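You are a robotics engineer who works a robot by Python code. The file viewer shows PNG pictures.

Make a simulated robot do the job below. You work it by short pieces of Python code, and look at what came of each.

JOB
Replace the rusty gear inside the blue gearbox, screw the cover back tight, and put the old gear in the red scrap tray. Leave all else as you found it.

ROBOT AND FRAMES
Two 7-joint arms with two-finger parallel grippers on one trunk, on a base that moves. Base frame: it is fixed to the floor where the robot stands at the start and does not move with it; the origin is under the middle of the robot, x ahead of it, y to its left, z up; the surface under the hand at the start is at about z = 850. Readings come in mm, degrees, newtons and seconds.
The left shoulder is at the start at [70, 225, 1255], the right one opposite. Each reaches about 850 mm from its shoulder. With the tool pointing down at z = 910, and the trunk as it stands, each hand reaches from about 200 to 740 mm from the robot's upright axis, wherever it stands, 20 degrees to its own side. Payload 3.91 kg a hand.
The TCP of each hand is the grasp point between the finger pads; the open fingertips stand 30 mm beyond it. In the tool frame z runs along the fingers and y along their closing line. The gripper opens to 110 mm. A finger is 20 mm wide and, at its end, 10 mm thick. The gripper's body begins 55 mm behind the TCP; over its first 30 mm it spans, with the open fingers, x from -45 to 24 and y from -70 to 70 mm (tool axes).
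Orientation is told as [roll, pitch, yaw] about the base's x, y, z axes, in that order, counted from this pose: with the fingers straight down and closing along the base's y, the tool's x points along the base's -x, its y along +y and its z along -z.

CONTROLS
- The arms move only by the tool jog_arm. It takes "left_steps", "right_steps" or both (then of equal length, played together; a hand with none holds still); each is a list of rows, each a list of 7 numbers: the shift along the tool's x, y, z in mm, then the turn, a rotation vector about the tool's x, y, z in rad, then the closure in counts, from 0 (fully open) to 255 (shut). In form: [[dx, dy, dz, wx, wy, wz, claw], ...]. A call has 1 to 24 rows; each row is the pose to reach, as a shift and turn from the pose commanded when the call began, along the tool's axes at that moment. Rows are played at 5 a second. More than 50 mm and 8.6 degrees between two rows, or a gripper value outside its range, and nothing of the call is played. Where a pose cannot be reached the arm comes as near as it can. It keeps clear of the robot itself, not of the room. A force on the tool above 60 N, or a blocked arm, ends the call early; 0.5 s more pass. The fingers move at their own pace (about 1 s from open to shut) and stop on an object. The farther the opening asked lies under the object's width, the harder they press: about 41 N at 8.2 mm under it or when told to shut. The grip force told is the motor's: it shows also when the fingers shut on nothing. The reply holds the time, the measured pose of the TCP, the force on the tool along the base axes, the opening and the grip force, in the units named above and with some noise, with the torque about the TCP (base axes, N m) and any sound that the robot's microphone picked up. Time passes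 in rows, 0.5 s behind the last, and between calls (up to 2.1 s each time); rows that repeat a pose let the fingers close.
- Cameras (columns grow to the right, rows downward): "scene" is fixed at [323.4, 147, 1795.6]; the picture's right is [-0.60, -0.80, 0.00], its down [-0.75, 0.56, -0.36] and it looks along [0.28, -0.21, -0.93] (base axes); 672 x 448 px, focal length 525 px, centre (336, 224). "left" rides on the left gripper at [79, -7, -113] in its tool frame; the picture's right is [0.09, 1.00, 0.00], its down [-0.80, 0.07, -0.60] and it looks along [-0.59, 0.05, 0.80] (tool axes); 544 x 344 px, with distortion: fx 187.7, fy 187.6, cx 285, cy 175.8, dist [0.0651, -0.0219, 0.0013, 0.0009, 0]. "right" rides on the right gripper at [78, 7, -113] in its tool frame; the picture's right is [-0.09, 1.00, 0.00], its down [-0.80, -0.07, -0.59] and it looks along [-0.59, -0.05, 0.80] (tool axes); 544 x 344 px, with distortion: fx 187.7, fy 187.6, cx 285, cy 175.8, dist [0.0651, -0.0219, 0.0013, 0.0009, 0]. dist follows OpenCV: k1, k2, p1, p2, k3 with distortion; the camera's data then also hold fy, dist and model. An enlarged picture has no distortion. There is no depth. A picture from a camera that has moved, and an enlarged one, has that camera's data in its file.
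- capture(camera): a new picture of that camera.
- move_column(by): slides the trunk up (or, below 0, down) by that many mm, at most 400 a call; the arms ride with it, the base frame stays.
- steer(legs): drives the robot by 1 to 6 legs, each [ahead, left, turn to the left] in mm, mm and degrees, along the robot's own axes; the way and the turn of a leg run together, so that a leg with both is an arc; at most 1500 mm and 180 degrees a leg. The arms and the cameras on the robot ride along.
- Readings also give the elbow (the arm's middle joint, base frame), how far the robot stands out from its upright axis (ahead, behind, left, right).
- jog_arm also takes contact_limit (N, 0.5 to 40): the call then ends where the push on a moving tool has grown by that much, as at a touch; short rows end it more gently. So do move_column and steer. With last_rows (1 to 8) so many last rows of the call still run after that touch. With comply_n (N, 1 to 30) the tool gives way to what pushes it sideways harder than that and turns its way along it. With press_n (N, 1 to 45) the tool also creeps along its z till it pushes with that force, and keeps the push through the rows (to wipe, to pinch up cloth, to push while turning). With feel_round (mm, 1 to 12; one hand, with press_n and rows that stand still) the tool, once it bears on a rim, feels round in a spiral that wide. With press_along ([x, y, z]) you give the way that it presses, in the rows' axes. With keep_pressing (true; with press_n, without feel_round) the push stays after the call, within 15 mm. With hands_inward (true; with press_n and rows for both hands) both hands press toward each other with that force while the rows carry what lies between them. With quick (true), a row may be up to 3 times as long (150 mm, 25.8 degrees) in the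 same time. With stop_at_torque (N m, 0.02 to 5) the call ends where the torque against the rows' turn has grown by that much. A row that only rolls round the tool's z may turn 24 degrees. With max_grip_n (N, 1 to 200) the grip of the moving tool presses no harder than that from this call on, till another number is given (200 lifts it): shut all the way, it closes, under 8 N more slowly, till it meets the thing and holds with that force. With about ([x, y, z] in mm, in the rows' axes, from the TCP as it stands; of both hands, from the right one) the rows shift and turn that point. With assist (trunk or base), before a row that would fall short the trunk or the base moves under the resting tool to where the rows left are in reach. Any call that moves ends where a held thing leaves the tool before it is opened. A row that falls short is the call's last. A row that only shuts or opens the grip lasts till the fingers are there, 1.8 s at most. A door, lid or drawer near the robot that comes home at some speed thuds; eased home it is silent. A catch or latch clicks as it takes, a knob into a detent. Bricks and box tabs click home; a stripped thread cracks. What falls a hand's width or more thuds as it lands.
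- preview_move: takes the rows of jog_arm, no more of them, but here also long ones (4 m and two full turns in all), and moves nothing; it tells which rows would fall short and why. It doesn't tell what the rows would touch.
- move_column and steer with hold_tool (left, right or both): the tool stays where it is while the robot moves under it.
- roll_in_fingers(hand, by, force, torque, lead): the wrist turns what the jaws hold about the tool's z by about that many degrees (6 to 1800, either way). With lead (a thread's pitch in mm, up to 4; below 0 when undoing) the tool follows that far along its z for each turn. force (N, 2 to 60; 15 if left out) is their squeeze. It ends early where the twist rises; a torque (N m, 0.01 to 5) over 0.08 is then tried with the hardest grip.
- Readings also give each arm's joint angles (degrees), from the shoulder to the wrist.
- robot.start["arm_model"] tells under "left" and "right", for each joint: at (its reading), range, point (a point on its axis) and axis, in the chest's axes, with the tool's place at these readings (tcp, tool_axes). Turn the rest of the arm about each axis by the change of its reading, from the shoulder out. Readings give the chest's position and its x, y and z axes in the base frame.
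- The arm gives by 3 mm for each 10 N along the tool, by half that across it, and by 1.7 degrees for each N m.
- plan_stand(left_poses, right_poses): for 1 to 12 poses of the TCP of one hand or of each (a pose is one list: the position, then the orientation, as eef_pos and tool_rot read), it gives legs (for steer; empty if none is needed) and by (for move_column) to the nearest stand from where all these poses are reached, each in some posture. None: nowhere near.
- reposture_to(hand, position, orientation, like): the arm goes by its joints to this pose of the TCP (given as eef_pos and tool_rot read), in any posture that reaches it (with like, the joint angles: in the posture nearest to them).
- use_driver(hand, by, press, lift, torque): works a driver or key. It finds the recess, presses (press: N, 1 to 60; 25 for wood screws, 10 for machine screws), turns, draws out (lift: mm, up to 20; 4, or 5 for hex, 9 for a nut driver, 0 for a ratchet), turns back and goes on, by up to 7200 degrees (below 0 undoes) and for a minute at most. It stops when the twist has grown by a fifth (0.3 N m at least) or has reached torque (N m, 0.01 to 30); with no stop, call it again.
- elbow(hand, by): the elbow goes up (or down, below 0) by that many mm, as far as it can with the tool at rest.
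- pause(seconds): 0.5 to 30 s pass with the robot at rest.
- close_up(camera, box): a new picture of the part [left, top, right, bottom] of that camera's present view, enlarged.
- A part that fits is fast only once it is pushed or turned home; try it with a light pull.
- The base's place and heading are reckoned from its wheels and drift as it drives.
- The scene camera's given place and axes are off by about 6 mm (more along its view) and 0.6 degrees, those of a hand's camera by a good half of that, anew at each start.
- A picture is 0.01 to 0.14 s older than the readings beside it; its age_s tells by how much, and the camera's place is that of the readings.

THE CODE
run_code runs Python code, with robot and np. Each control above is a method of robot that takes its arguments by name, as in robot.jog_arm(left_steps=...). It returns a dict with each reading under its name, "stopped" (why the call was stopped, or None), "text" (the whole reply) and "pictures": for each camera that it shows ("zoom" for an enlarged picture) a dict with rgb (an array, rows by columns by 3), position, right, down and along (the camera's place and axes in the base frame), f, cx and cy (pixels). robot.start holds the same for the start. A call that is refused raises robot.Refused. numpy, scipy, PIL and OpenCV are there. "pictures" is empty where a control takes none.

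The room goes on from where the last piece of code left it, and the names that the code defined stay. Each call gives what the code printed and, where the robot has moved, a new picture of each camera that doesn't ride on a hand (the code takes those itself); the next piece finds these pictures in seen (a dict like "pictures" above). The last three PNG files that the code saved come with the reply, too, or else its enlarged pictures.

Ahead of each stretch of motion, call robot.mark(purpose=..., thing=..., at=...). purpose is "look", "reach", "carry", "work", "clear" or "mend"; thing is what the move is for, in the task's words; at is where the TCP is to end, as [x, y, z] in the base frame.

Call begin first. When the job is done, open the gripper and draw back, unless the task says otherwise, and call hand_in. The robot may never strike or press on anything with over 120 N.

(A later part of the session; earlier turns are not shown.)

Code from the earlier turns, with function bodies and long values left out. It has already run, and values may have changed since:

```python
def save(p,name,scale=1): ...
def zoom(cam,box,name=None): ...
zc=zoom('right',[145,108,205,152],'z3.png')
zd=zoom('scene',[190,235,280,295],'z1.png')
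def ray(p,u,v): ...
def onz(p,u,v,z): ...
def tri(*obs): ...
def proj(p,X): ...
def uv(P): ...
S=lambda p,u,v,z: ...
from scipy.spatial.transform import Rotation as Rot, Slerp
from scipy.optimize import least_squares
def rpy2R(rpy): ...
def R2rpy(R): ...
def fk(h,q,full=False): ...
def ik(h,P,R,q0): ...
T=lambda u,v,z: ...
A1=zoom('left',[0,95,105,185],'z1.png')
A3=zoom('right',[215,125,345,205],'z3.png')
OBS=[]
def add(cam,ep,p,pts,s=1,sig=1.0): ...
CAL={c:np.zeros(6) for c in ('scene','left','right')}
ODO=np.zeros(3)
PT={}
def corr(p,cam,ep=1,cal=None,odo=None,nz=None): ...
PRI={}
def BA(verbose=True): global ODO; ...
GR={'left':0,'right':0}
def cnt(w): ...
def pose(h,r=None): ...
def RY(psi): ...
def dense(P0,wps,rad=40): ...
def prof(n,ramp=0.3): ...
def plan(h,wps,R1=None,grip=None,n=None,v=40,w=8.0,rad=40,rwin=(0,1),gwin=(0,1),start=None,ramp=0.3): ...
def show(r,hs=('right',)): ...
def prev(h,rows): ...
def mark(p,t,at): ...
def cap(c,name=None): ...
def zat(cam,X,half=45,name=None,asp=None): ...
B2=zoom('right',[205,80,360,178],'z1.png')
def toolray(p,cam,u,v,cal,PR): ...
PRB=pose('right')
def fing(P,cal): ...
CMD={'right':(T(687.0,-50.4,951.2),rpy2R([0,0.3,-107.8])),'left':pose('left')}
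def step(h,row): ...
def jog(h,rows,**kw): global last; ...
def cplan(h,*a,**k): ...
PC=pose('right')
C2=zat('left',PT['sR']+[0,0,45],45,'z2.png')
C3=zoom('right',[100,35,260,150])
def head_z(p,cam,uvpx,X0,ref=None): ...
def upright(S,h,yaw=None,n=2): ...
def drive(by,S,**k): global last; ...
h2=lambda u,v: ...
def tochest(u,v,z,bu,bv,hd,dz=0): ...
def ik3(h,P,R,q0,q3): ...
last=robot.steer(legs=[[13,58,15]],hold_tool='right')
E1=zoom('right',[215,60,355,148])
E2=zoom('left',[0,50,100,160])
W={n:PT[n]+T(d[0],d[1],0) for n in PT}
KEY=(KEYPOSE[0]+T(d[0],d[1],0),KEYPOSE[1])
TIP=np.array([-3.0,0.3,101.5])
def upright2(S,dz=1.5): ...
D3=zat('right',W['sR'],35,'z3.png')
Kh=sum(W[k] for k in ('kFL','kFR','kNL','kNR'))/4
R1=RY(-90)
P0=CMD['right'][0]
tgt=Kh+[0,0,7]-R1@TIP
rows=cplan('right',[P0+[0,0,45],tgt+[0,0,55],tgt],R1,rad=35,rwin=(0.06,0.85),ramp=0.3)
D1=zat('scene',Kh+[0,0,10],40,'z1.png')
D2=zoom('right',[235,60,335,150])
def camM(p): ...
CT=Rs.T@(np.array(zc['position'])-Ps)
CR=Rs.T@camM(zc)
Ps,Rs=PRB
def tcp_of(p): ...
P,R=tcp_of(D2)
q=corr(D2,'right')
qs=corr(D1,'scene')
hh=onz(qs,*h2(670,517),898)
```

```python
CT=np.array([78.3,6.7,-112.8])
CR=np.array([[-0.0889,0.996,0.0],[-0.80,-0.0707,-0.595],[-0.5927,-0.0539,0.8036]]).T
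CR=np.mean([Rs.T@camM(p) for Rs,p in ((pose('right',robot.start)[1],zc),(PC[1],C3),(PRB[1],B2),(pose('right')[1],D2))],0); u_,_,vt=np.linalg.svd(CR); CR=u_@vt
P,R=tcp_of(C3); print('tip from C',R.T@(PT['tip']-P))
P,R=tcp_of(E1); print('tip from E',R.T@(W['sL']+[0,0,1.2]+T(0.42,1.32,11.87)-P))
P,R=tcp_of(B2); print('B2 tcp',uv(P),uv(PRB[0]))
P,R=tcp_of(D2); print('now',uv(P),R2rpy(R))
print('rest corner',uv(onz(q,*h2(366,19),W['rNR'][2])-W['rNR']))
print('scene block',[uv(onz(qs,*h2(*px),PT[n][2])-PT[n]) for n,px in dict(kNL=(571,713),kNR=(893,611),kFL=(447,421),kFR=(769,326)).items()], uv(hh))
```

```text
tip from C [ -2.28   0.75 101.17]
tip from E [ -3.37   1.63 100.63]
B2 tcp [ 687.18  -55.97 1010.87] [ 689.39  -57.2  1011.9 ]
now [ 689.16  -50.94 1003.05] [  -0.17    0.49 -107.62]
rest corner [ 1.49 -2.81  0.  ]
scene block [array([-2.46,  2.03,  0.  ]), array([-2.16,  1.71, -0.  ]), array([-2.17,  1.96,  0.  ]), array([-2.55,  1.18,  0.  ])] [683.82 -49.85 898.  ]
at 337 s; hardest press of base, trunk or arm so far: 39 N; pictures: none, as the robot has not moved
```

```python
PRB=tcp_of(B2)
add('right',2,E1,dict(NL=(163,244),FL=(928,328),lugLn=(472,390),lugLf=(622,404),labLn=(106,481),labLf=(163,487)),s=2)
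add('left',2,E2,dict(NL=(532,107),FL=(691,608),lugLn=(383,401),lugLf=(422,494),labLf=(298,18)),s=2)
add('right',2,D2,dict(kNL=(384,368),kFL=(653,346),kFR=(664,597),kNLb=(409,281),kFLb=(638,263),rNR=(366,19)),s=2)
add('scene',0,D1,dict(kNL=(571,713),kNR=(893,611),kFL=(447,421),kFR=(769,326),kFLb=(406,626),khole=(670,517)),s=2,sig=1.5)
add('right',2,D3,dict(lugRf=(749,246),lugRn=(571,453)),s=2,sig=2)
ODS={0:ODO.copy(),1:np.zeros(3)}; 
def corr(p,cam,ep=2,cal=None,ods=None,nz=None):
    c=CAL[cam] if cal is None else cal; ods=ODS if ods is None else ods
    if cam=='scene': ep=0
    M=camM(p)
    pos=np.array(p['position'],float)+M@c[:3]; M=M@Rot.from_rotvec(np.radians(c[3:])).as_matrix()
    if nz is not None:
        pos=pos+nz[:3]; M=Rot.from_rotvec(np.radians(nz[3:])).as_matrix()@M
    if ep in ods:
        od=ods[ep]; Rz=Rot.from_euler('z',od[2],degrees=True).as_matrix(); c0=np.array([160,240,0.]); pos=Rz@(pos-c0)+c0+np.array([od[0],od[1],0]); M=Rz@M
    q=dict(p); q.update(position=pos,right=M[:,0],down=M[:,1],along=M[:,2]); return q
def toolray(p,cam,u,v,cal,PR):
    q=corr(p,cam,2,cal); o,d=ray(q,u,v); P,R=PR
    return R.T@(o-P),R.T@d
PRI['fing']=lambda P,c:(lambda o:np.r_[(o[0][2]-o[1][2])/4.0,((o[0][2]+o[1][2])/2-30)/3])(fing(P,c))
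def BA(verbose=True):
    names=sorted({o[3] for o in OBS})
    pk=lambda o:(o[0],tuple(np.round(o[2]['position'],1)))
    poses=sorted({pk(o) for o in OBS if o[0]!='scene'})
    for n in names:
        if n not in PT:
            ob=[(corr(o[2],o[0],o[1]),o[4],o[5]) for o in OBS if o[3]==n]
            PT[n]=tri(*ob)[0] if len({pk(o) for o in OBS if o[3]==n})>1 else onz(*ob[0],900)
    x0=np.r_[CAL['scene'],CAL['left'],CAL['right'],ODS[0],ODS[1],np.zeros(6*len(poses)),np.concatenate([PT[n] for n in names])]
    k0=24+6*len(poses); groups={}
    for o in OBS: groups.setdefault(id(o[2]),[]).append(o)
    def f(x,detail=False):
        cal=dict(scene=x[:6],left=x[6:12],right=x[12:18]); ods={0:x[18:21],1:x[21:24]}; P=dict(zip(names,x[k0:].reshape(-1,3))); r=[];det=[]
        for g in groups.values():
            o=g[0]; nz=None if o[0]=='scene' else x[24+6*poses.index(pk(o)):][:6]
            q=corr(o[2],o[0],o[1],cal[o[0]],ods,nz)
            e=np.atleast_2d(proj(q,np.array([P[o[3]] for o in g])))-np.array([[o[4],o[5]] for o in g])
            r.append((e/np.array([[o[6]] for o in g])).ravel()); det+=[(o[0],o[1],o[3],ee) for o,ee in zip(g,e)]
        if detail: return det
        r+=[x[:6]/[4,4,6,.4,.4,.4],x[6:12]/[2,2,2,.25,.25,.25],x[12:18]/[2,2,2,.25,.25,.25],x[18:24]/[5,5,.5,3,3,.4],(x[24:k0].reshape(-1,6)/[.3,.3,.3,.04,.04,.04]).ravel(),(x[k0:].reshape(-1,3)[:,2]-900)/300]
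        for fn in PRI.values(): r.append(np.atleast_1d(fn(P,cal)))
        return np.concatenate(r)
    s=least_squares(f,x0,loss='soft_l1',f_scale=2); x=s.x
    CAL.update(scene=x[:6],left=x[6:12],right=x[12:18]); ODS.update({0:x[18:21],1:x[21:24]}); PT.update(zip(names,x[k0:].reshape(-1,3)))
    sd=np.sqrt(np.diag(np.linalg.inv(s.jac.T@s.jac)))
    print('cost',s.cost,len(s.fun)); print(CAL,ODS); print('sd right',sd[12:18])
    if verbose:
        for i,n in enumerate(names): print(n,uv(PT[n]),sd[k0+3*i:][:3])
        for i,p_ in enumerate(poses): print(p_[0],np.array(p_[1]),x[24+6*i:][:6])
    for d in f(x,True):
        if np.linalg.norm(d[3])>2.5: print('res',d)
BA(); print(fing(PT,CAL))
```

```text
cost 53.0523784028579 455
{'scene': array([ 6.07,  0.78,  5.1 , -0.1 ,  0.38,  0.03]), 'left': array([-0.26, -0.27, -0.28,  0.2 , -0.1 , -0.02]), 'right': array([ 1.24, -2.21, -0.49, -0.04,  0.09, -0.19])} {0: array([ 0.02, -4.93,  0.23]), 1: array([-0.36, -2.33,  0.16])}
sd right [0.34 0.92 1.16 0.08 0.06 0.07]
FL [636.74 362.42 860.2 ] [0.42 0.42 1.54]
FR [636.9  152.09 860.17] [0.4  0.47 1.55]
HFL [692.23 -14.29 962.67] [0.48 0.66 1.8 ]
HFR [691.7  -89.48 962.61] [0.72 1.37 2.34]
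HNL [679.79 -14.4  961.62] [0.49 0.63 1.76]
HNR [679.25 -89.71 961.65] [0.76 1.32 2.28]
NL [496.71 362.26 860.18] [0.41 0.43 1.53]
NR [496.97 151.77 860.18] [0.4  0.51 1.53]
gear [ 517.95 -170.97  874.13] [0.61 0.68 1.53]
hL [687.27  76.86 858.31] [0.46 0.73 1.66]
hR [687.1   32.08 858.48] [0.41 0.5  1.61]
kFL [706.95 -33.33 896.28] [0.46 0.61 1.63]
kFLb [707.06 -33.37 846.55] [0.46 0.61 1.73]
kFR [707.05 -72.71 896.23] [0.49 0.68 1.63]
kNL [667.54 -33.31 896.27] [0.45 0.57 1.62]
kNLb [667.49 -33.17 847.02] [0.46 0.58 1.69]
kNR [667.67 -72.59 896.27] [0.52 0.65 1.63]
khole [687.14 -53.06 896.26] [0.57 0.69 1.65]
labLf [494.36 317.19 859.  ] [0.42 0.48 1.61]
labLn [483.25 317.08 858.85] [0.45 0.48 1.65]
labRf [494.46 197.14 859.21] [0.42 0.67 1.62]
labRn [483.44 197.04 859.03] [0.42 0.66 1.61]
lugLf [578.43 356.91 908.39] [0.38 0.41 1.51]
lugLn [555.   356.97 908.31] [0.38 0.4  1.51]
lugRf [578.82 157.01 908.29] [0.35 0.46 1.5 ]
lugRn [555.31 157.16 908.34] [0.35 0.44 1.49]
rFL [707.1  101.57 858.07] [0.56 0.75 1.7 ]
rFR [706.93   7.25 858.24] [0.44 0.54 1.66]
rNL [667.23 102.   858.39] [0.44 0.72 1.64]
rNR [667.4    7.24 857.79] [0.42 0.5  1.62]
sL [566.74 345.09 914.3 ] [0.42 0.45 1.48]
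sR [566.71 168.91 914.33] [0.35 0.44 1.48]
shaft [567.02 256.69 950.29] [0.36 0.42 1.45]
tip [563.28 168.55 929.08] [0.38 0.59 1.5 ]
left [ 344.6  280.9 1178.6] [-0.09  0.06 -0.26  0.06  0.03 -0.  ]
left [ 535.4  536.5 1177.5] [-0.03 -0.29  0.37 -0.08 -0.01 -0.01]
left [ 568.9  377.9 1178. ] [-0.15 -0.02  0.07 -0.01  0.   -0.01]
left [ 569.1  378.2 1177.8] [ 0.34  0.18 -0.15  0.01 -0.02  0.02]
right [ 288.9  -60.2 1251.5] [ 0.11 -0.05  0.04 -0.   -0.02 -0.  ]
right [ 412.7   69.8 1251.4] [-0.34  0.47  0.22  0.02  0.03  0.04]
right [ 661.5  232.8 1144.2] [ 0.11 -0.32  0.05 -0.03 -0.01  0.  ]
right [ 662.9  -41.3 1144.3] [-0.09 -0.13 -0.2  -0.01  0.   -0.02]
right [ 667.4 -190.4 1123.4] [ 0.24 -0.61  0.13 -0.04 -0.02  0.02]
right [ 670.7 -187.6 1116.5] [-0.06  0.66 -0.12  0.04  0.   -0.01]
right [ 720.   158.2 1142.6] [-0.02  0.14 -0.11  0.02 -0.   -0.01]
[array([  8.79, -25.15,  31.61]), array([14.21, 25.15, 21.46])]
at 337 s; hardest press of base, trunk or arm so far: 39 N; pictures: none, as the robot has not moved
```

```python
W=PT; Kh=PT['khole'].copy()
def now(): 
    return tcp_of(cap('right'))
def rel(h,wps,**k):
    P,R=CMD[h]; return cplan(h,[P+w for w in wps],**k)
P,R=CMD['right']
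rows=[list(R.T@T(*w))+[0,0,0,255] for w in [(-1.8,-0.2,-1),(-1.8,-0.2,-3),(-1.8,-0.2,-6),(-1.8,-0.2,-10),(-1.6,-0.1,-20),(-1.4,0,-32),(-1.2,0.2,-44),(-1.2,0.2,-50),(-1.2,0.2,-52.5)]]
mark('carry','T-handle hex key into its block',Kh+[0,0,55])
jog('right',rows,contact_limit=7)
P,R=now(); print(uv(P),R2rpy(R))
D1=zat('scene',Kh+[0,0,10],40,'z1.png')
```

```text
t 340.6 stopped: stopped in row 9 (right hand): the force on the tool changed by as much as was asked; the commanded pose now lies on the row's line, as far along as the tool got
right uvz [686.71 -50.18 954.4 ] rot [-0.3, 0.3, -107.6] F [0.3, -1.2, 1.3] T [-0.06, 0.05, 0.02] w 16.8 g 40.8 q [116.2, 63.9, -136.6, 75.6, -70.5, 16.8, -155.3]
  > right joints allow a turn about the tool's z of: [330.0, -20.0]
  > hardest press of base, trunk or arm so far: 39 N
  > stops so far: 1
  > stopped in row 9 (right hand): the force on the tool changed by as much as was asked; the commanded pose now lies on the row's line, as far along as the tool got
  cmd [686.71 -50.18 954.4 ] [  -0.3    0.3 -107.6] err [0. 0. 0.]
[685.27 -49.09 954.15] [  -0.26    0.43 -107.65]
at 341 s; hardest press of base, trunk or arm so far: 39 N; pictures: scene, z1.png
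```

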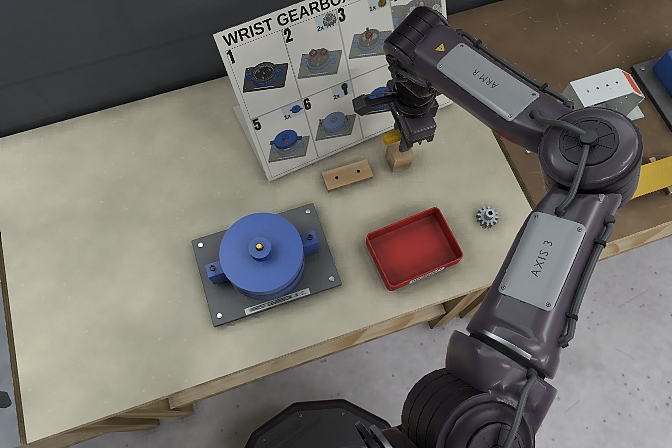

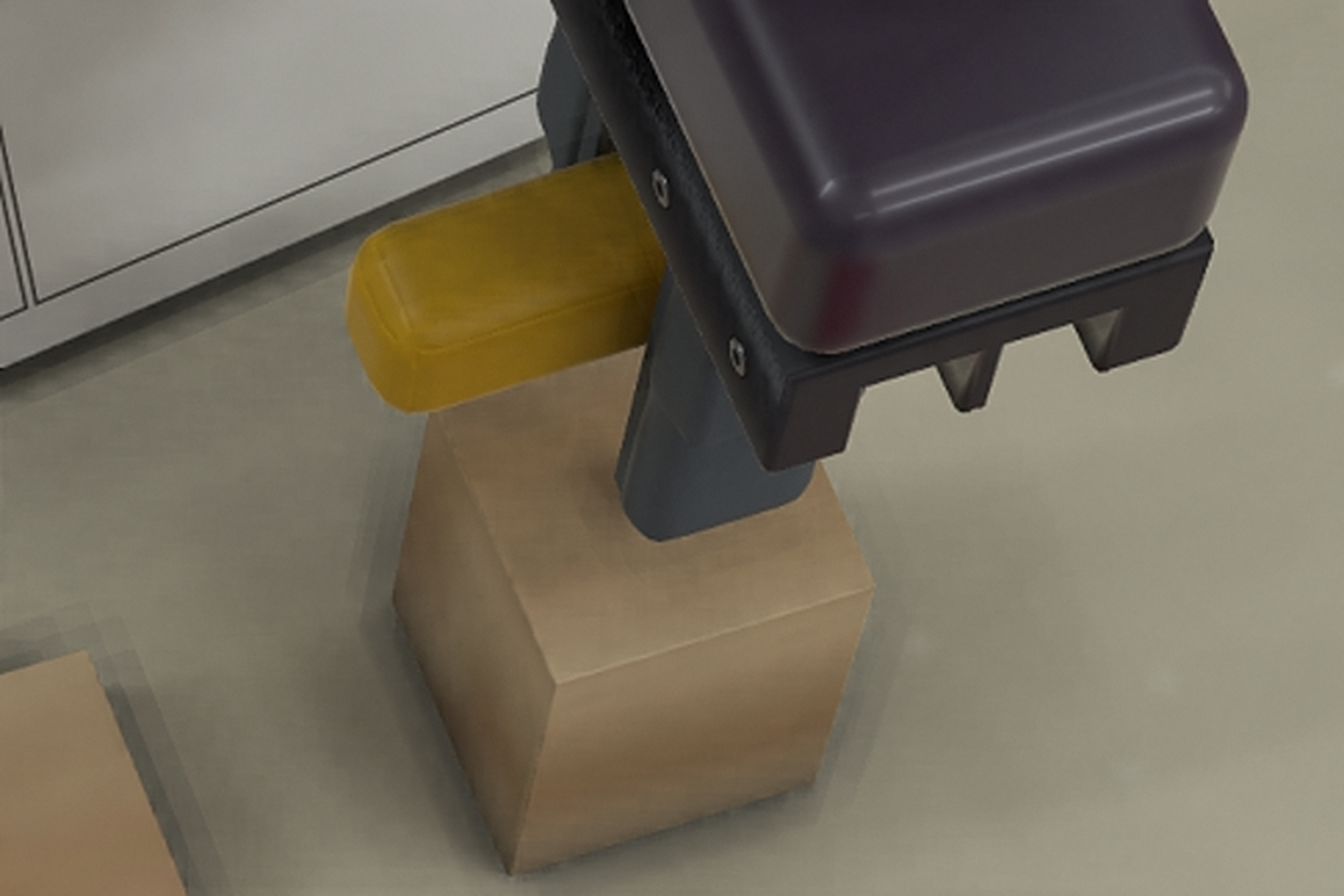

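```python
def circfit(obs,c0,r0):
    def f(x):
        return [np.linalg.norm(onz(q,u,v,x[2])[:2]-x[:2])-x[3] for q,u,v in obs]
    s=least_squares(f,np.r_[c0,r0]); return uv(s.x[:3]),s.x[3],np.abs(s.fun).max()
o=[(corr(C2,'left',1),*h2(*p)) for p in [(643,255),(700,186),(760,184),(1041,410),(950,488),(900,236),(1010,470)]]+[(corr(C3,'right',1),*h2(*p)) for p in [(579,548),(660,476),(790,597),(710,670),(750,510)]]+[(corr(zd,'scene'),*p) for p in [(436,93),(604,93),(520,14),(520,173)]]
print('knob',circfit(o,T(567,257,944),19))
o=[(corr(C3,'right',1),*h2(*p)) for p in [(322,390),(400,189),(620,104),(850,180),(1040,410),(385,595)]]+[(corr(A3,'right',1),*h2(*p)) for p in [(625,270),(900,501),(680,414),(700,90)]]+[(corr(A1,'left',1),*h2(*p)) for p in [(275,70),(380,305),(620,512),(980,628),(1000,108)]]
print('cover',circfit(o,T(567,257,928),73))
KEYDOWN=now()
CMD['right']=now(); P0=CMD['right'][0]
R1=RY(-180); tgt=PT['shaft'].copy(); tgt[2]=992
rows=cplan('right',[P0+[0,0,62],tgt+[0,0,25],tgt],R1,cnt(62),rad=30,rwin=(0.14,0.95),gwin=(0.1,0.5))
rows[:,6]=np.minimum(rows[:,6],cnt(42))
rows=np.vstack([[0,0,0,0,0,0,cnt(42)],rows]); prev('right',rows)
```

```text
knob (array([566.93, 257.1 , 942.77]), np.float64(18.968175960343217), np.float64(0.5422096688321005))
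cover (array([566.43, 257.52, 923.47]), np.float64(72.02079354100687), np.float64(1.9242195315798512))
19 rows: every row is in reach
at 341 s; hardest press of base, trunk or arm so far: 39 N; pictures: scene
```

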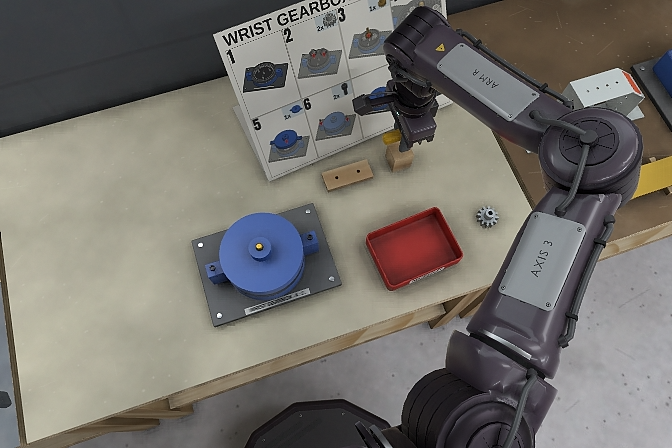

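```python
mark('clear','T-handle hex key',P0+[0,0,60])
jog('right',rows[:1])
rows2=rows[1:]
mark('reach','gearbox cover (knob)',[tgt[0],tgt[1],957.5])
jog('right',rows2)
P,R=now(); print(uv(P),R2rpy(R))
F1=zoom('right',[200,70,365,175]); save(F1,'z1.png',2)
F2=zoom('right',[140,85,230,142]); save(F2,'z2.png',2)
F3=zoom('right',[330,75,420,132]); save(F3,'z3.png',2)
```

```text
t 341.9 stopped: None
right uvz [686.41 -48.59 954.5 ] rot [-0.3, 0.4, -107.6] F [0.2, -0.4, 0.1] T [0.0, 0.01, 0.01] w 41.7 g 0.1 q [116.2, 63.9, -136.5, 75.9, -70.5, 16.7, -154.9]
  > right joints allow a turn about the tool's z of: [330.0, -20.0]
  > hardest press of base, trunk or arm so far: 39 N
  > stops so far: 1
  cmd [685.27 -49.09 954.15] [  -0.26    0.43 -107.65] err [1.15 0.5  0.35]
t 346.4 stopped: None
right uvz [567.54 259.52 992.5 ] rot [0.0, 0.1, 162.4] F [-0.8, 0.2, 0.3] T [0.01, 0.02, -0.04] w 61.9 g 0.1 q [114.3, 40.7, -119.4, 110.8, -71.3, 12.2, -7.7]
  > right joints allow a turn about the tool's z of: [180.0, -170.0]
  > hardest press of base, trunk or arm so far: 39 N
  > stops so far: 1
  cmd [567.02 256.69 992.  ] [ -0.   -0.  162.2] err [0.52 2.83 0.5 ]
[568.07 258.74 992.24] [ -0.13   0.05 162.38]
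at 346 s; hardest press of base, trunk or arm so far: 39 N; pictures: scene, z1.png, z2.png, z3.png
```

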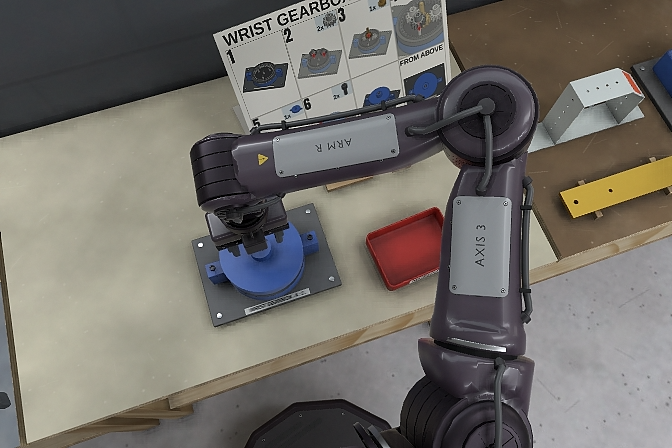

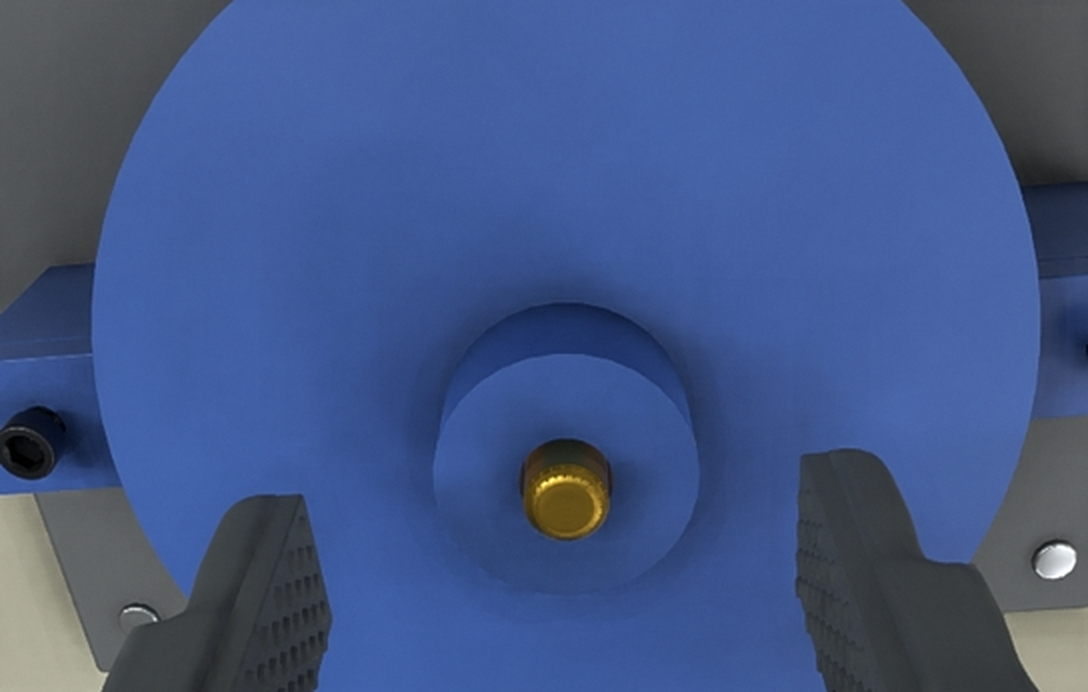

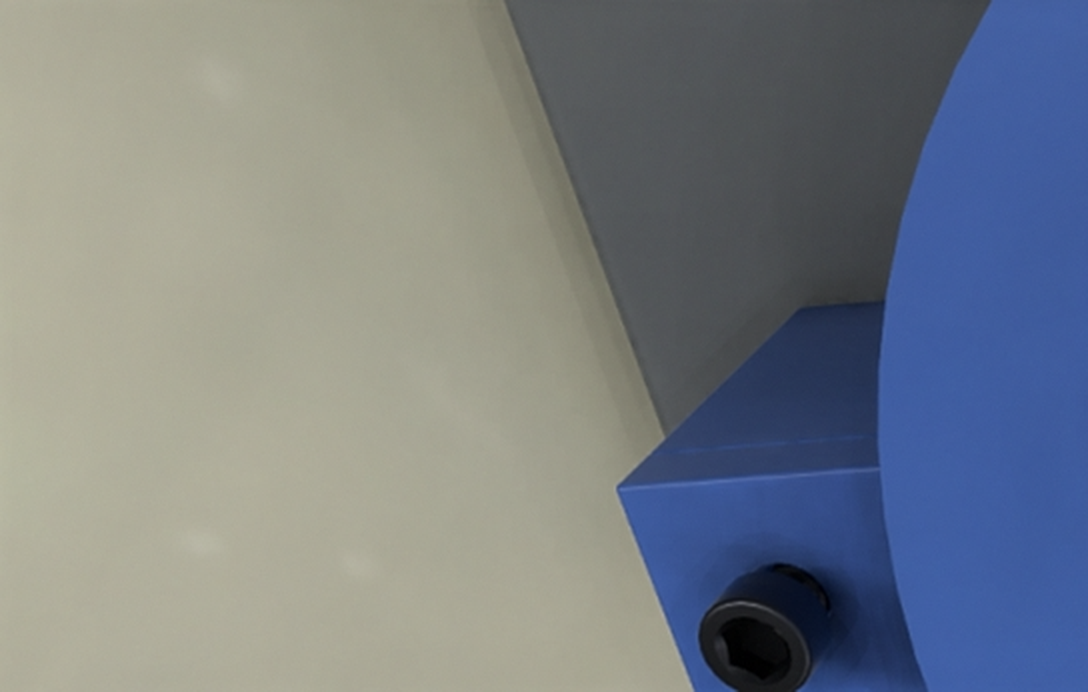

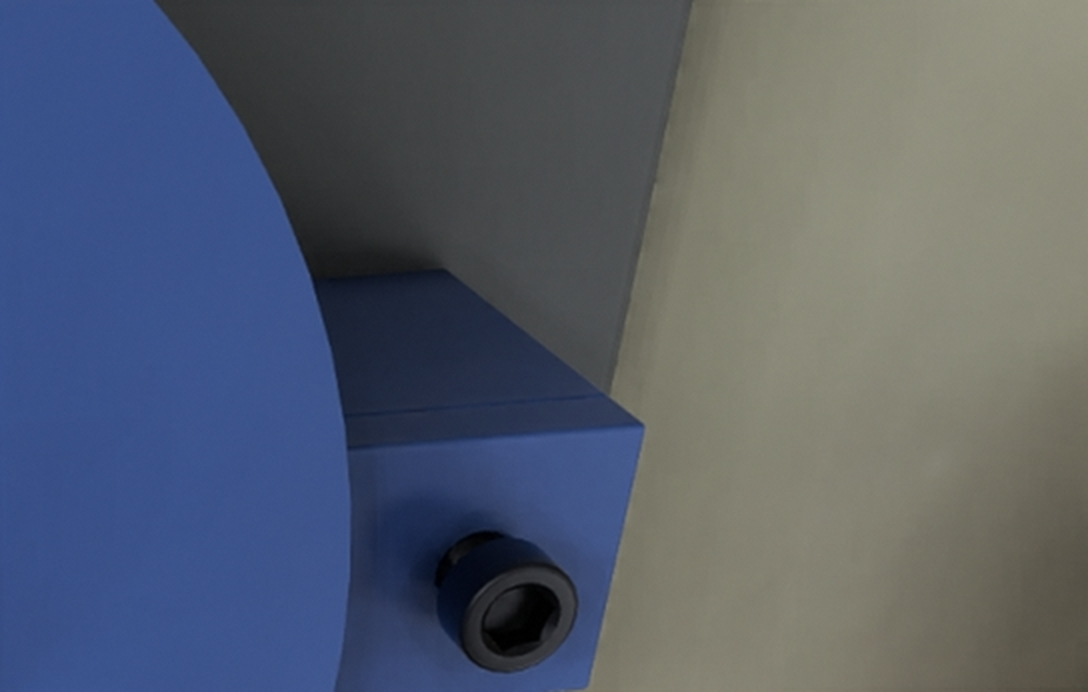

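```python
def intool(p,u,v,z):
    P,R=tcp_of(p); o,d=ray(corr(p,'right'),*h2(u,v)); o=R.T@(o-P); d=R.T@d; return o+d*(z-o[2])/d[2]
for z in (27,28,29,30): 
    a,b=intool(F1,302,495,z),intool(F1,802,455,z); print(z,a,b,(a+b)/2,b[1]-a[1])
a,b=intool(B2,335,457,29),intool(B2,768,421,29); print(a,b,(a+b)/2,b[1]-a[1])
P,R=tcp_of(F1); q=corr(F1,'right')
s=onz(q,*h2(566,508),950.3); print('shaft',uv(s),R.T@(s-P))
k=[onz(q,*h2(*p),942.8) for p in [(433,472),(699,470),(568,353),(566,596)]]; print([uv(x) for x in k])
print('NR',uv(onz(q,*h2(1055,560),860.2)),'lugs',uv(onz(corr(F2,'right'),*h2(618,488),908.3)),uv(onz(corr(F3,'right'),*h2(644,426),908.3)))
```

```text
27 [ 11.18 -29.71  27.  ] [11.43 31.55 27.  ] [11.3   0.92 27.  ] 61.26391640812143
28 [ 10.68 -29.98  28.  ] [10.94 31.72 28.  ] [10.81  0.87 28.  ] 61.705034769618976
29 [ 10.18 -30.25  29.  ] [10.44 31.89 29.  ] [10.31  0.82 29.  ] 62.14615313111652
30 [  9.68 -30.53  30.  ] [ 9.95 32.06 30.  ] [ 9.81  0.77 30.  ] 62.587271492614065
[ 10.09 -24.54  29.  ] [10.47 26.11 29.  ] [10.28  0.78 29.  ] 50.657820887371756
shaft [566.87 256.85 950.3 ] [-1.25  1.98 41.94]
[array([570.08, 275.47, 942.8 ]), array([567.41, 237.95, 942.8 ]), array([585.93, 255.09, 942.8 ]), array([548.05, 258.32, 942.8 ])]
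NR [497.57 152.34 860.2 ] lugs [578.54 356.48 908.3 ] [578.64 157.32 908.3 ]
at 346 s; hardest press of base, trunk or arm so far: 39 N; pictures: none, as the robot has not moved
```

```python
GC=np.array([0.3,0.8])
def line(d,n,g0,g1,rv=(0,0,0)):
    return [list(np.array(d)*k)+list(np.array(rv)*k)+[round(g0+(g1-g0)*k)] for k in prof(n)]
jog('right',line([-1.4,1.0,34.3],5,GR['right'],cnt(46)))
F1=zoom('right',[200,70,365,175]); save(F1,'z1.png',2)
F4=zoom('right',[225,110,335,180]); save(F4,'z2.png',2)
P,R=tcp_of(F1); print(uv(P),R2rpy(R),R.T@(s-P))
```

```text
t 348.3 stopped: None
right uvz [567.58 257.74 958.5 ] rot [0.4, 0.1, 162.3] F [0.6, 0.0, -0.3] T [0.02, 0.0, -0.01] w 51.8 g 0.1 q [110.7, 39.5, -122.2, 109.6, -67.5, 8.5, -7.8]
  > right joints allow a turn about the tool's z of: [180.0, -170.0]
  > hardest press of base, trunk or arm so far: 39 N
  > stops so far: 1
  cmd [565.62 255.69 957.7 ] [ -0.   -0.  162.2] err [1.96 2.05 0.8 ]
[565.53 256.56 957.92] [  0.3    0.04 162.38] [ 1.33 -0.33  7.61]
at 348 s; hardest press of base, trunk or arm so far: 39 N; pictures: scene, z1.png, z2.png
```

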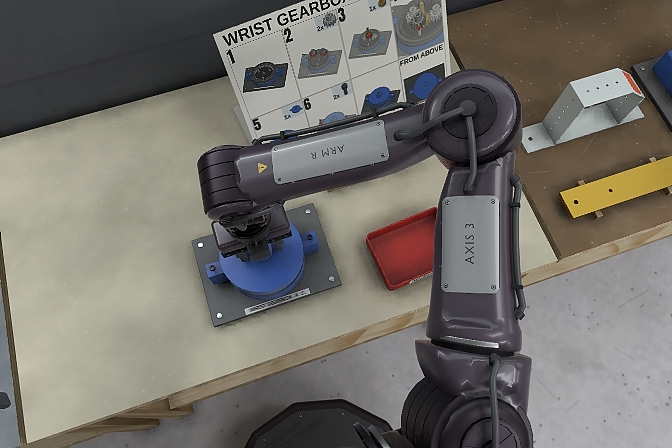

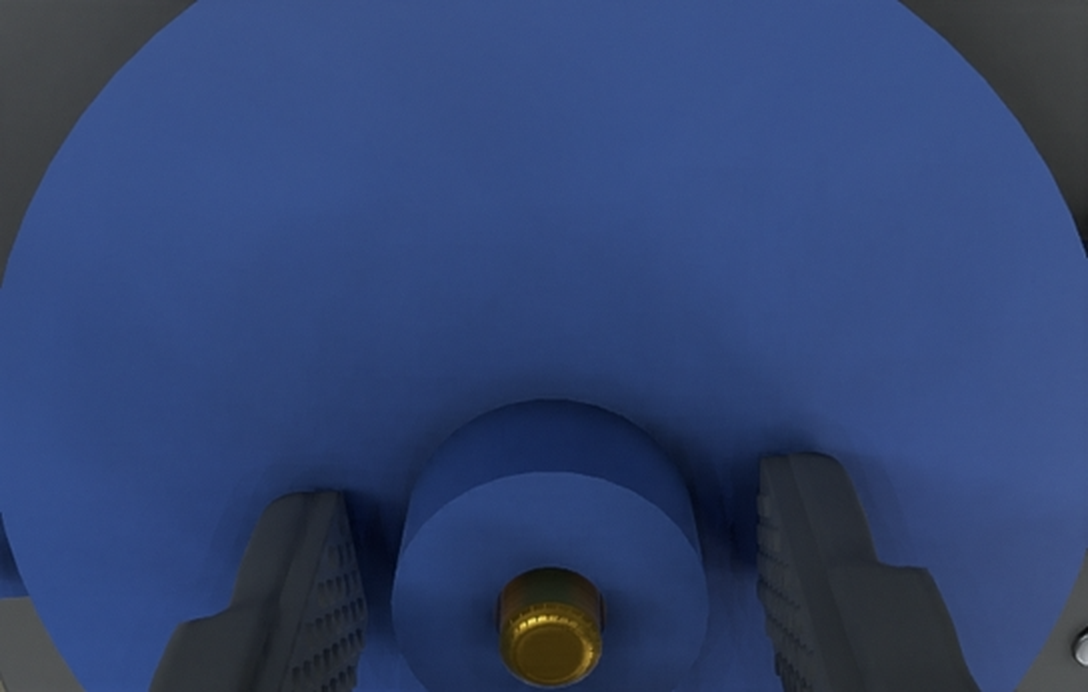

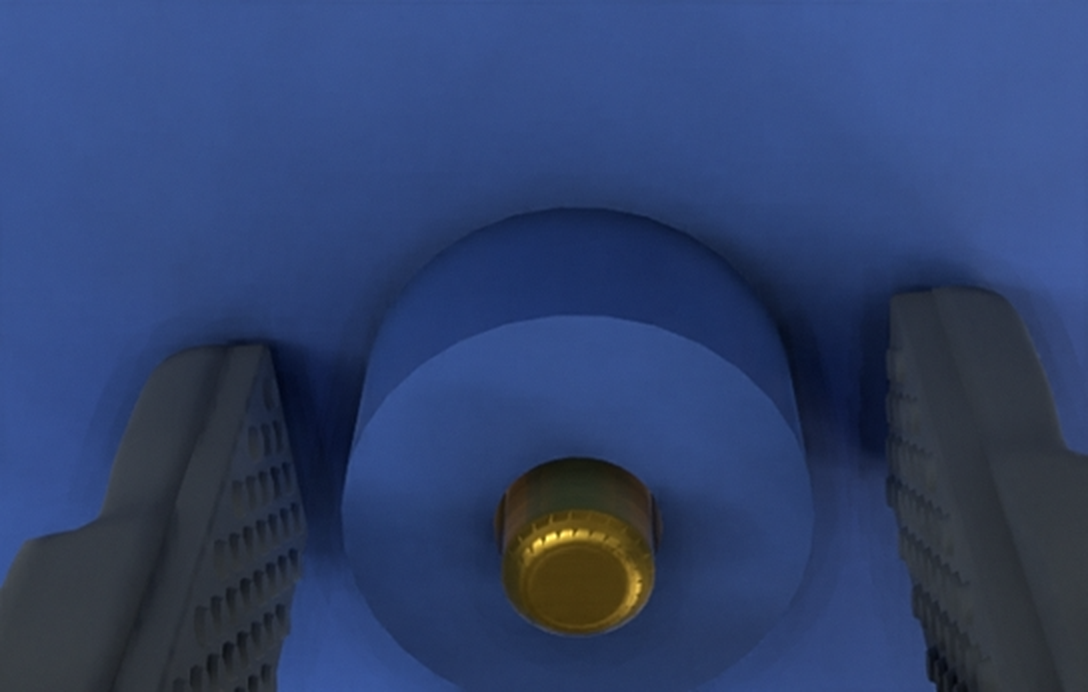

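```python
e=intool(F4,579,583,7.6); print(e)
d=(e[:2]-GC)*0.8
jog('right',[[d[0],d[1],0,0,0,0,cnt(41)],[d[0],d[1],0,0,0,0,255]])
F4=zoom('right',[225,110,335,180]); save(F4,'z2.png',2)
P,R=tcp_of(F4); print(uv(P),R2rpy(R),R.T@(s-P)); COVERPOSE=(P,R); COVERCMD=CMD['right']
G1=zoom('right',[100,100,240,190]); save(G1,'z1.png',2)
G2=zoom('right',[320,85,460,175]); save(G2,'z3.png',2)
```

```text
[-1.42  0.14  7.6 ]
t 349.0 stopped: None
right uvz [565.29 256.69 957.4 ] rot [-0.2, 0.2, 162.3] F [0.4, -0.3, 2.0] T [0.09, -0.05, -0.05] w 37.6 g 41.0 q [110.8, 40.0, -122.1, 110.1, -67.3, 8.3, -7.7]
  > right joints allow a turn about the tool's z of: [180.0, -170.0]
  > hardest press of base, trunk or arm so far: 39 N
  > stops so far: 1
  cmd [564.24 256.22 957.7 ] [ -0.   -0.  162.2] err [ 1.05  0.48 -0.3 ]
[566.01 257.94 958.85] [ -0.14   0.27 162.23] [0.82 1.11 8.55]
at 349 s; hardest press of base, trunk or arm so far: 39 N; pictures: scene, z2.png, z1.png, z3.png
```

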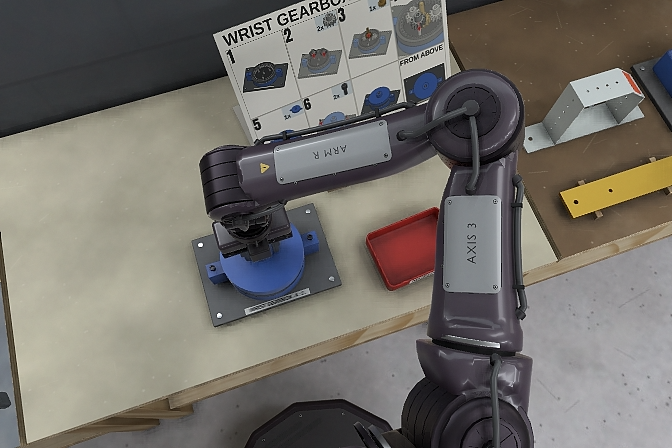

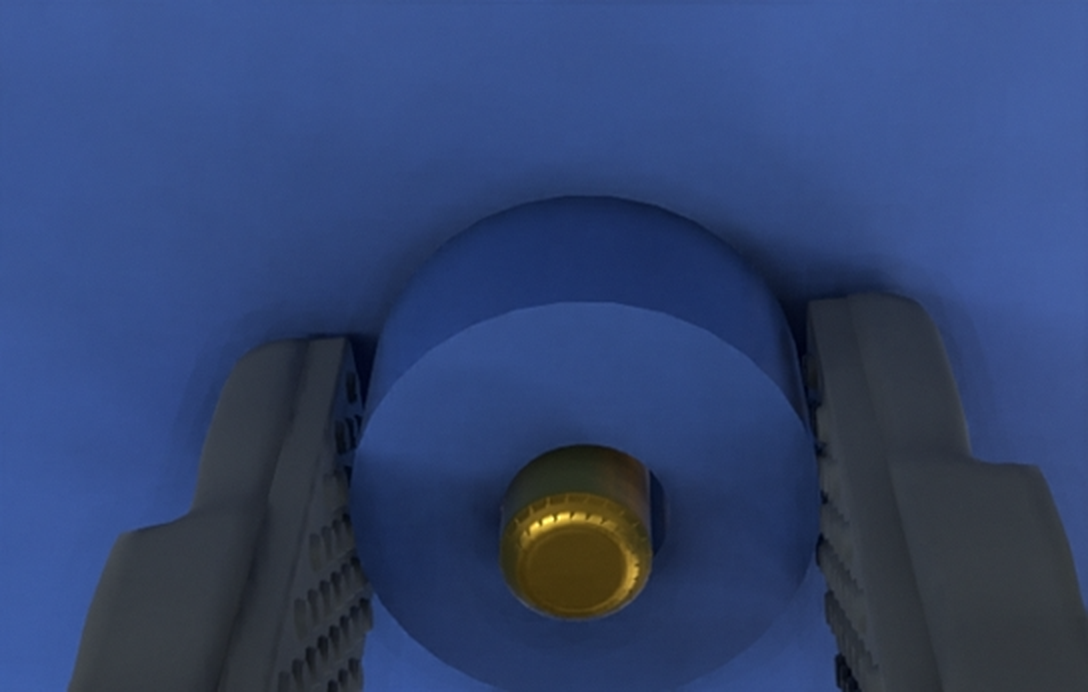

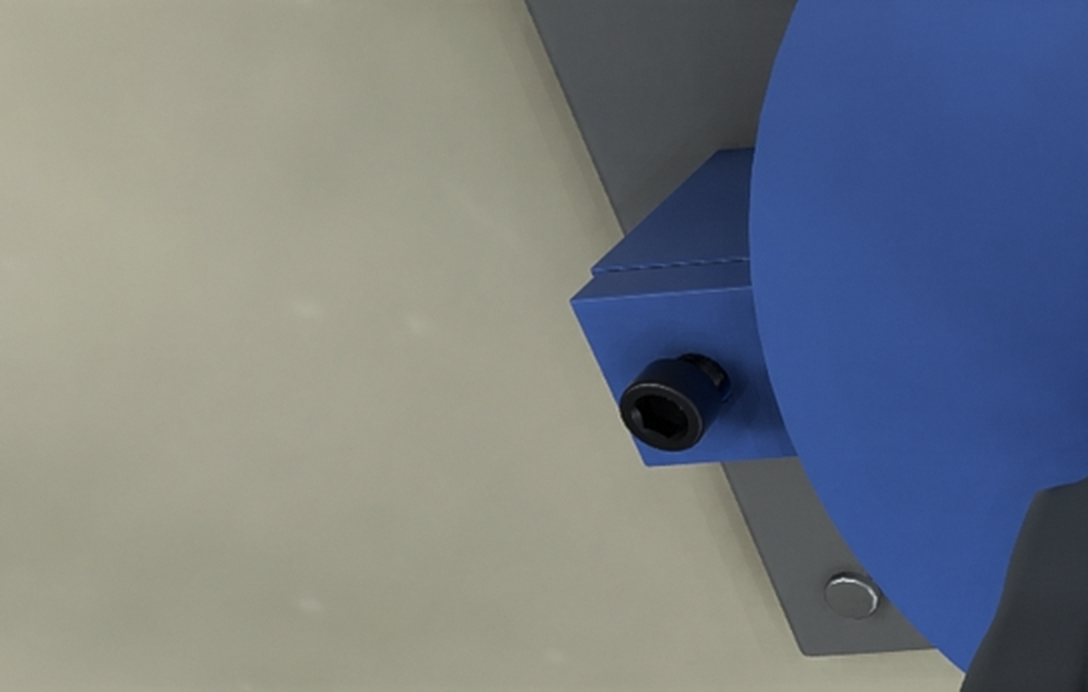

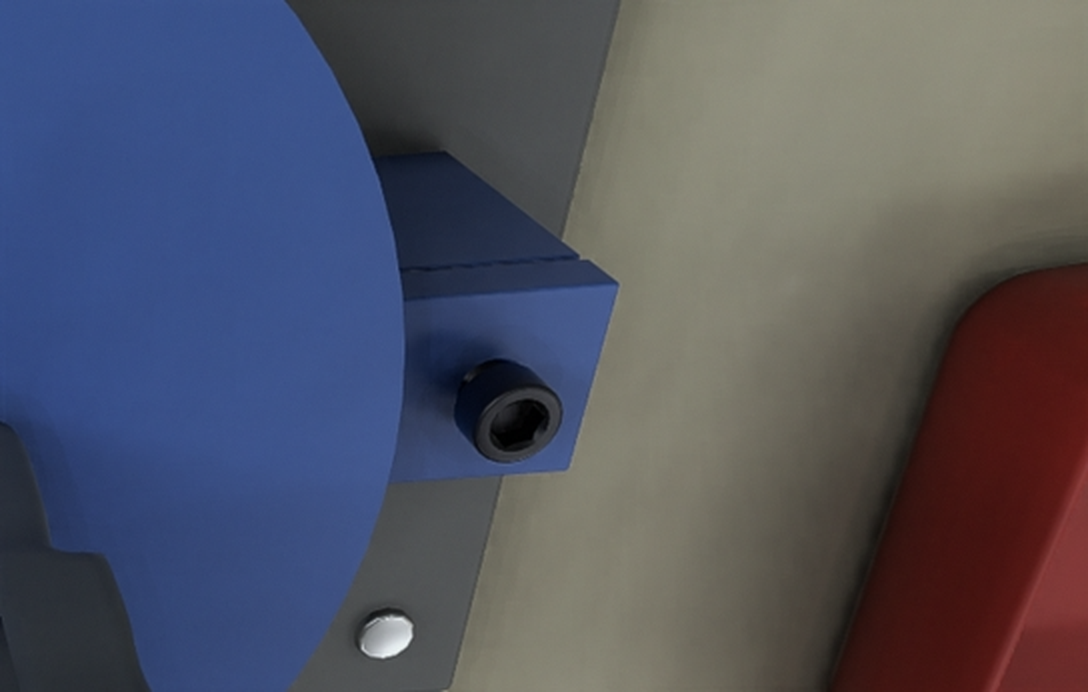

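```python
mark('carry','gearbox cover (lift off)',CMD['right'][0]+[0,0,66])
rows=[[0.5,-0.6,-z,0,0,0,255] for z in (2,5,10,16,24,34,45,56,63,66)]
jog('right',rows,contact_limit=12)
P,R=now(); print(uv(P),R2rpy(R))
pr=cap('right','r.png')
G3=zoom('left',[0,50,100,160]); save(G3,'z2.png',2)
G4=zoom('scene',[180,190,360,330]); save(G4,'z1.png',1.5)
```

```text
t 352.3 stopped: None
right uvz [ 567.45  257.49 1024.6 ] rot [0.2, 0.2, 162.3] F [0.4, 0.8, -5.5] T [0.01, 0.03, 0.01] w 37.6 g 41.5 q [117.7, 41.5, -117.4, 111.8, -74.6, 15.5, -7.5]
  > right joints allow a turn about the tool's z of: [180.0, -170.0]
  > hardest press of base, trunk or arm so far: 39 N
  > stops so far: 1
  cmd [ 564.74  256.82 1023.7 ] [ -0.   -0.  162.2] err [2.71 0.68 0.9 ]
[ 565.49  258.05 1023.68] [ -0.03   0.09 162.35]
at 352 s; hardest press of base, trunk or arm so far: 39 N; pictures: scene, r.png, z2.png, z1.png
```

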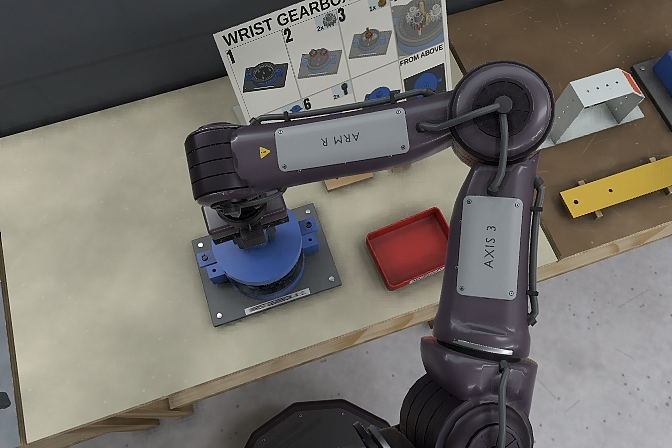

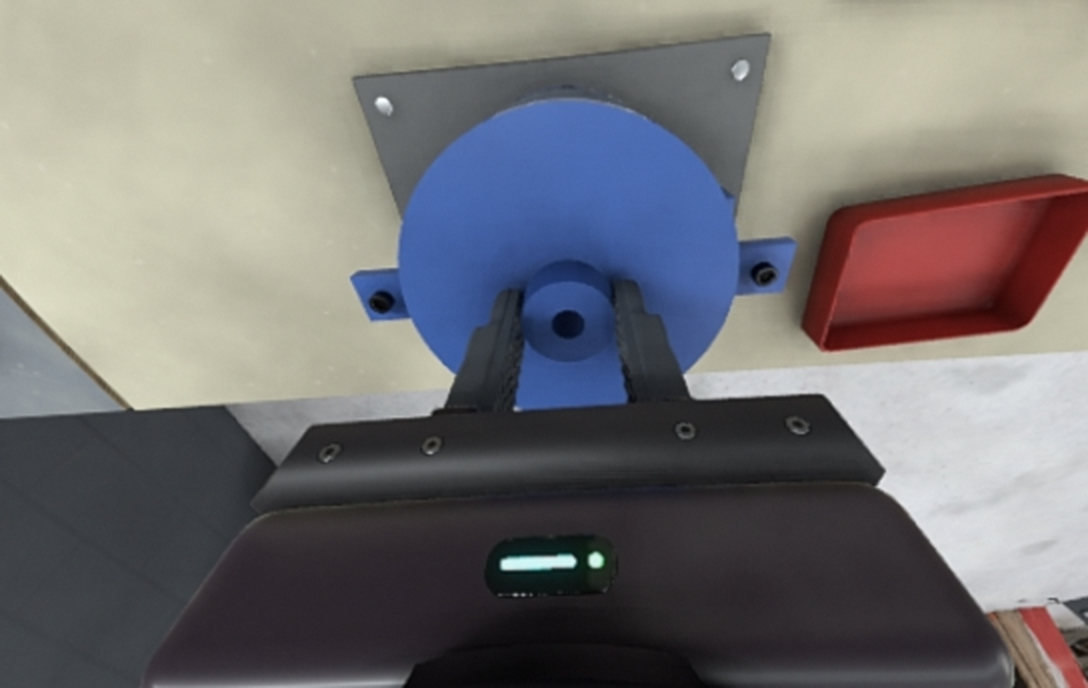

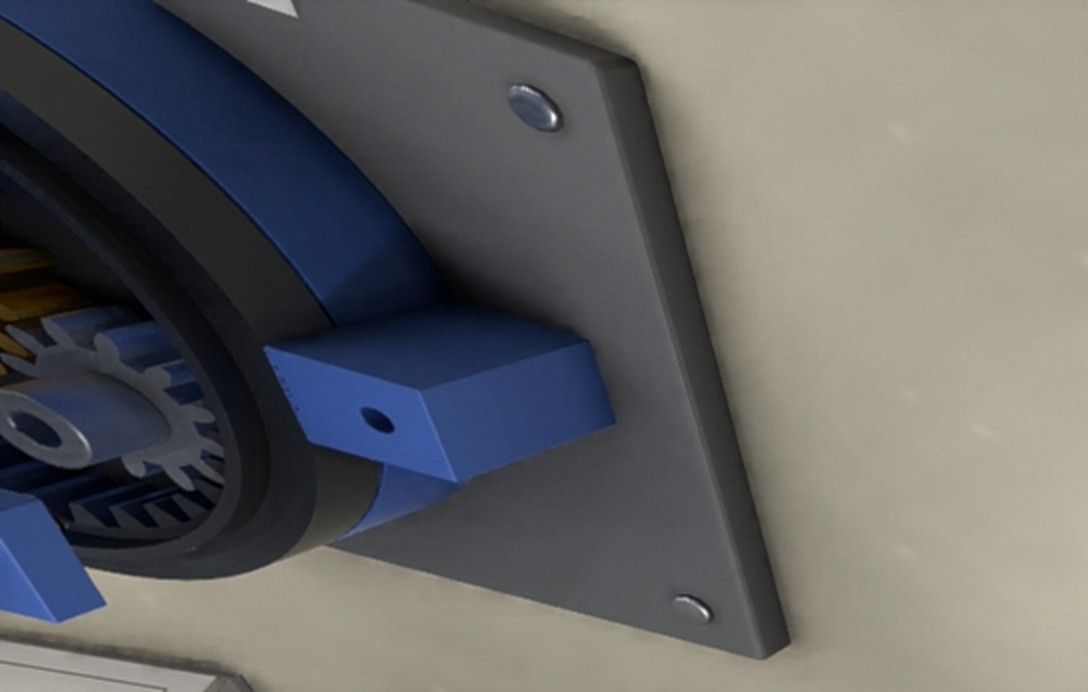

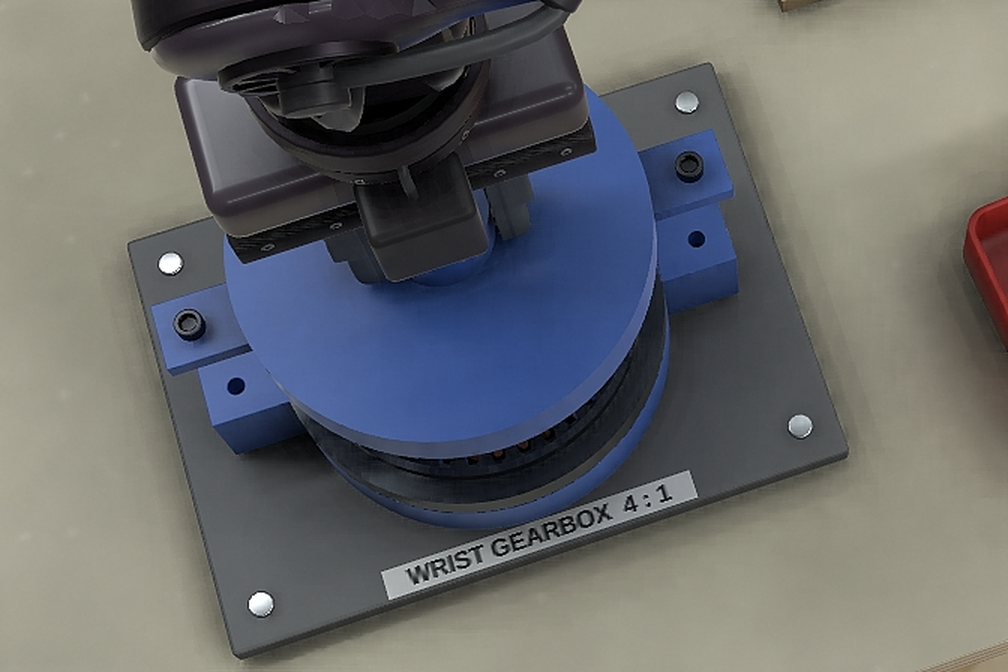

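```python
H0=zoom('right',[160,95,410,195]); save(H0,'z3.png',2)
HL=zoom('right',[160,120,230,170]); HR=zoom('right',[345,105,415,155])
spot=T(550,495,916)
rows=cplan('right',[T(550,495,1026),spot],rad=55,v=34)
prev('right',rows)
mark('carry','gearbox cover to the bench',T(550,495,904))
jog('right',rows)
jog('right',[[0,0,z,0,0,0,255] for z in (4,7,10,12,14,16,18)],contact_limit=9)
P,R=now(); print(uv(P),R2rpy(R))
pr=cap('right','r.png')
G4=zoom('scene',[205,205,325,305]); save(G4,'z1.png',2)
```

```text
13 rows: every row is in reach
t 355.4 stopped: None
right uvz [551.48 497.61 914.4 ] rot [0.2, 0.2, 162.3] F [0.2, -1.0, -4.7] T [0.02, 0.01, -0.01] w 37.6 g 41.0 q [99.6, -5.1, -119.3, 72.1, -63.7, 17.7, 3.9]
  > right joints allow a turn about the tool's z of: [180.0, -200.0]
  > hardest press of base, trunk or arm so far: 39 N
  > stops so far: 1
  cmd [550. 495. 916.] [ -0.   -0.  162.2] err [ 1.48  2.61 -1.6 ]
t 357.4 stopped: stopped in row 7 (right hand): the force on the tool changed by as much as was asked; the commanded pose now lies on the row's line, as far along as the tool got
right uvz [551.54 497.42 903.5 ] rot [0.1, 0.3, 162.2] F [-0.9, 0.4, -4.4] T [-0.05, 0.02, -0.03] w 37.6 g 41.3 q [98.3, -5.2, -119.7, 71.8, -63.0, 16.6, 3.9]
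  > right joints allow a turn about the tool's z of: [180.0, -200.0]
  > hardest press of base, trunk or arm so far: 39 N
  > stops so far: 1
  > stopped in row 7 (right hand): the force on the tool changed by as much as was asked; the commanded pose now lies on the row's line, as far along as the tool got
  cmd [551.54 497.42 903.5 ] [  0.1   0.3 162.2] err [0. 0. 0.]
[551.63 498.05 904.12] [ -0.05   0.28 162.17]
at 357 s; hardest press of base, trunk or arm so far: 39 N; pictures: scene, z3.png, r.png, z1.png
```

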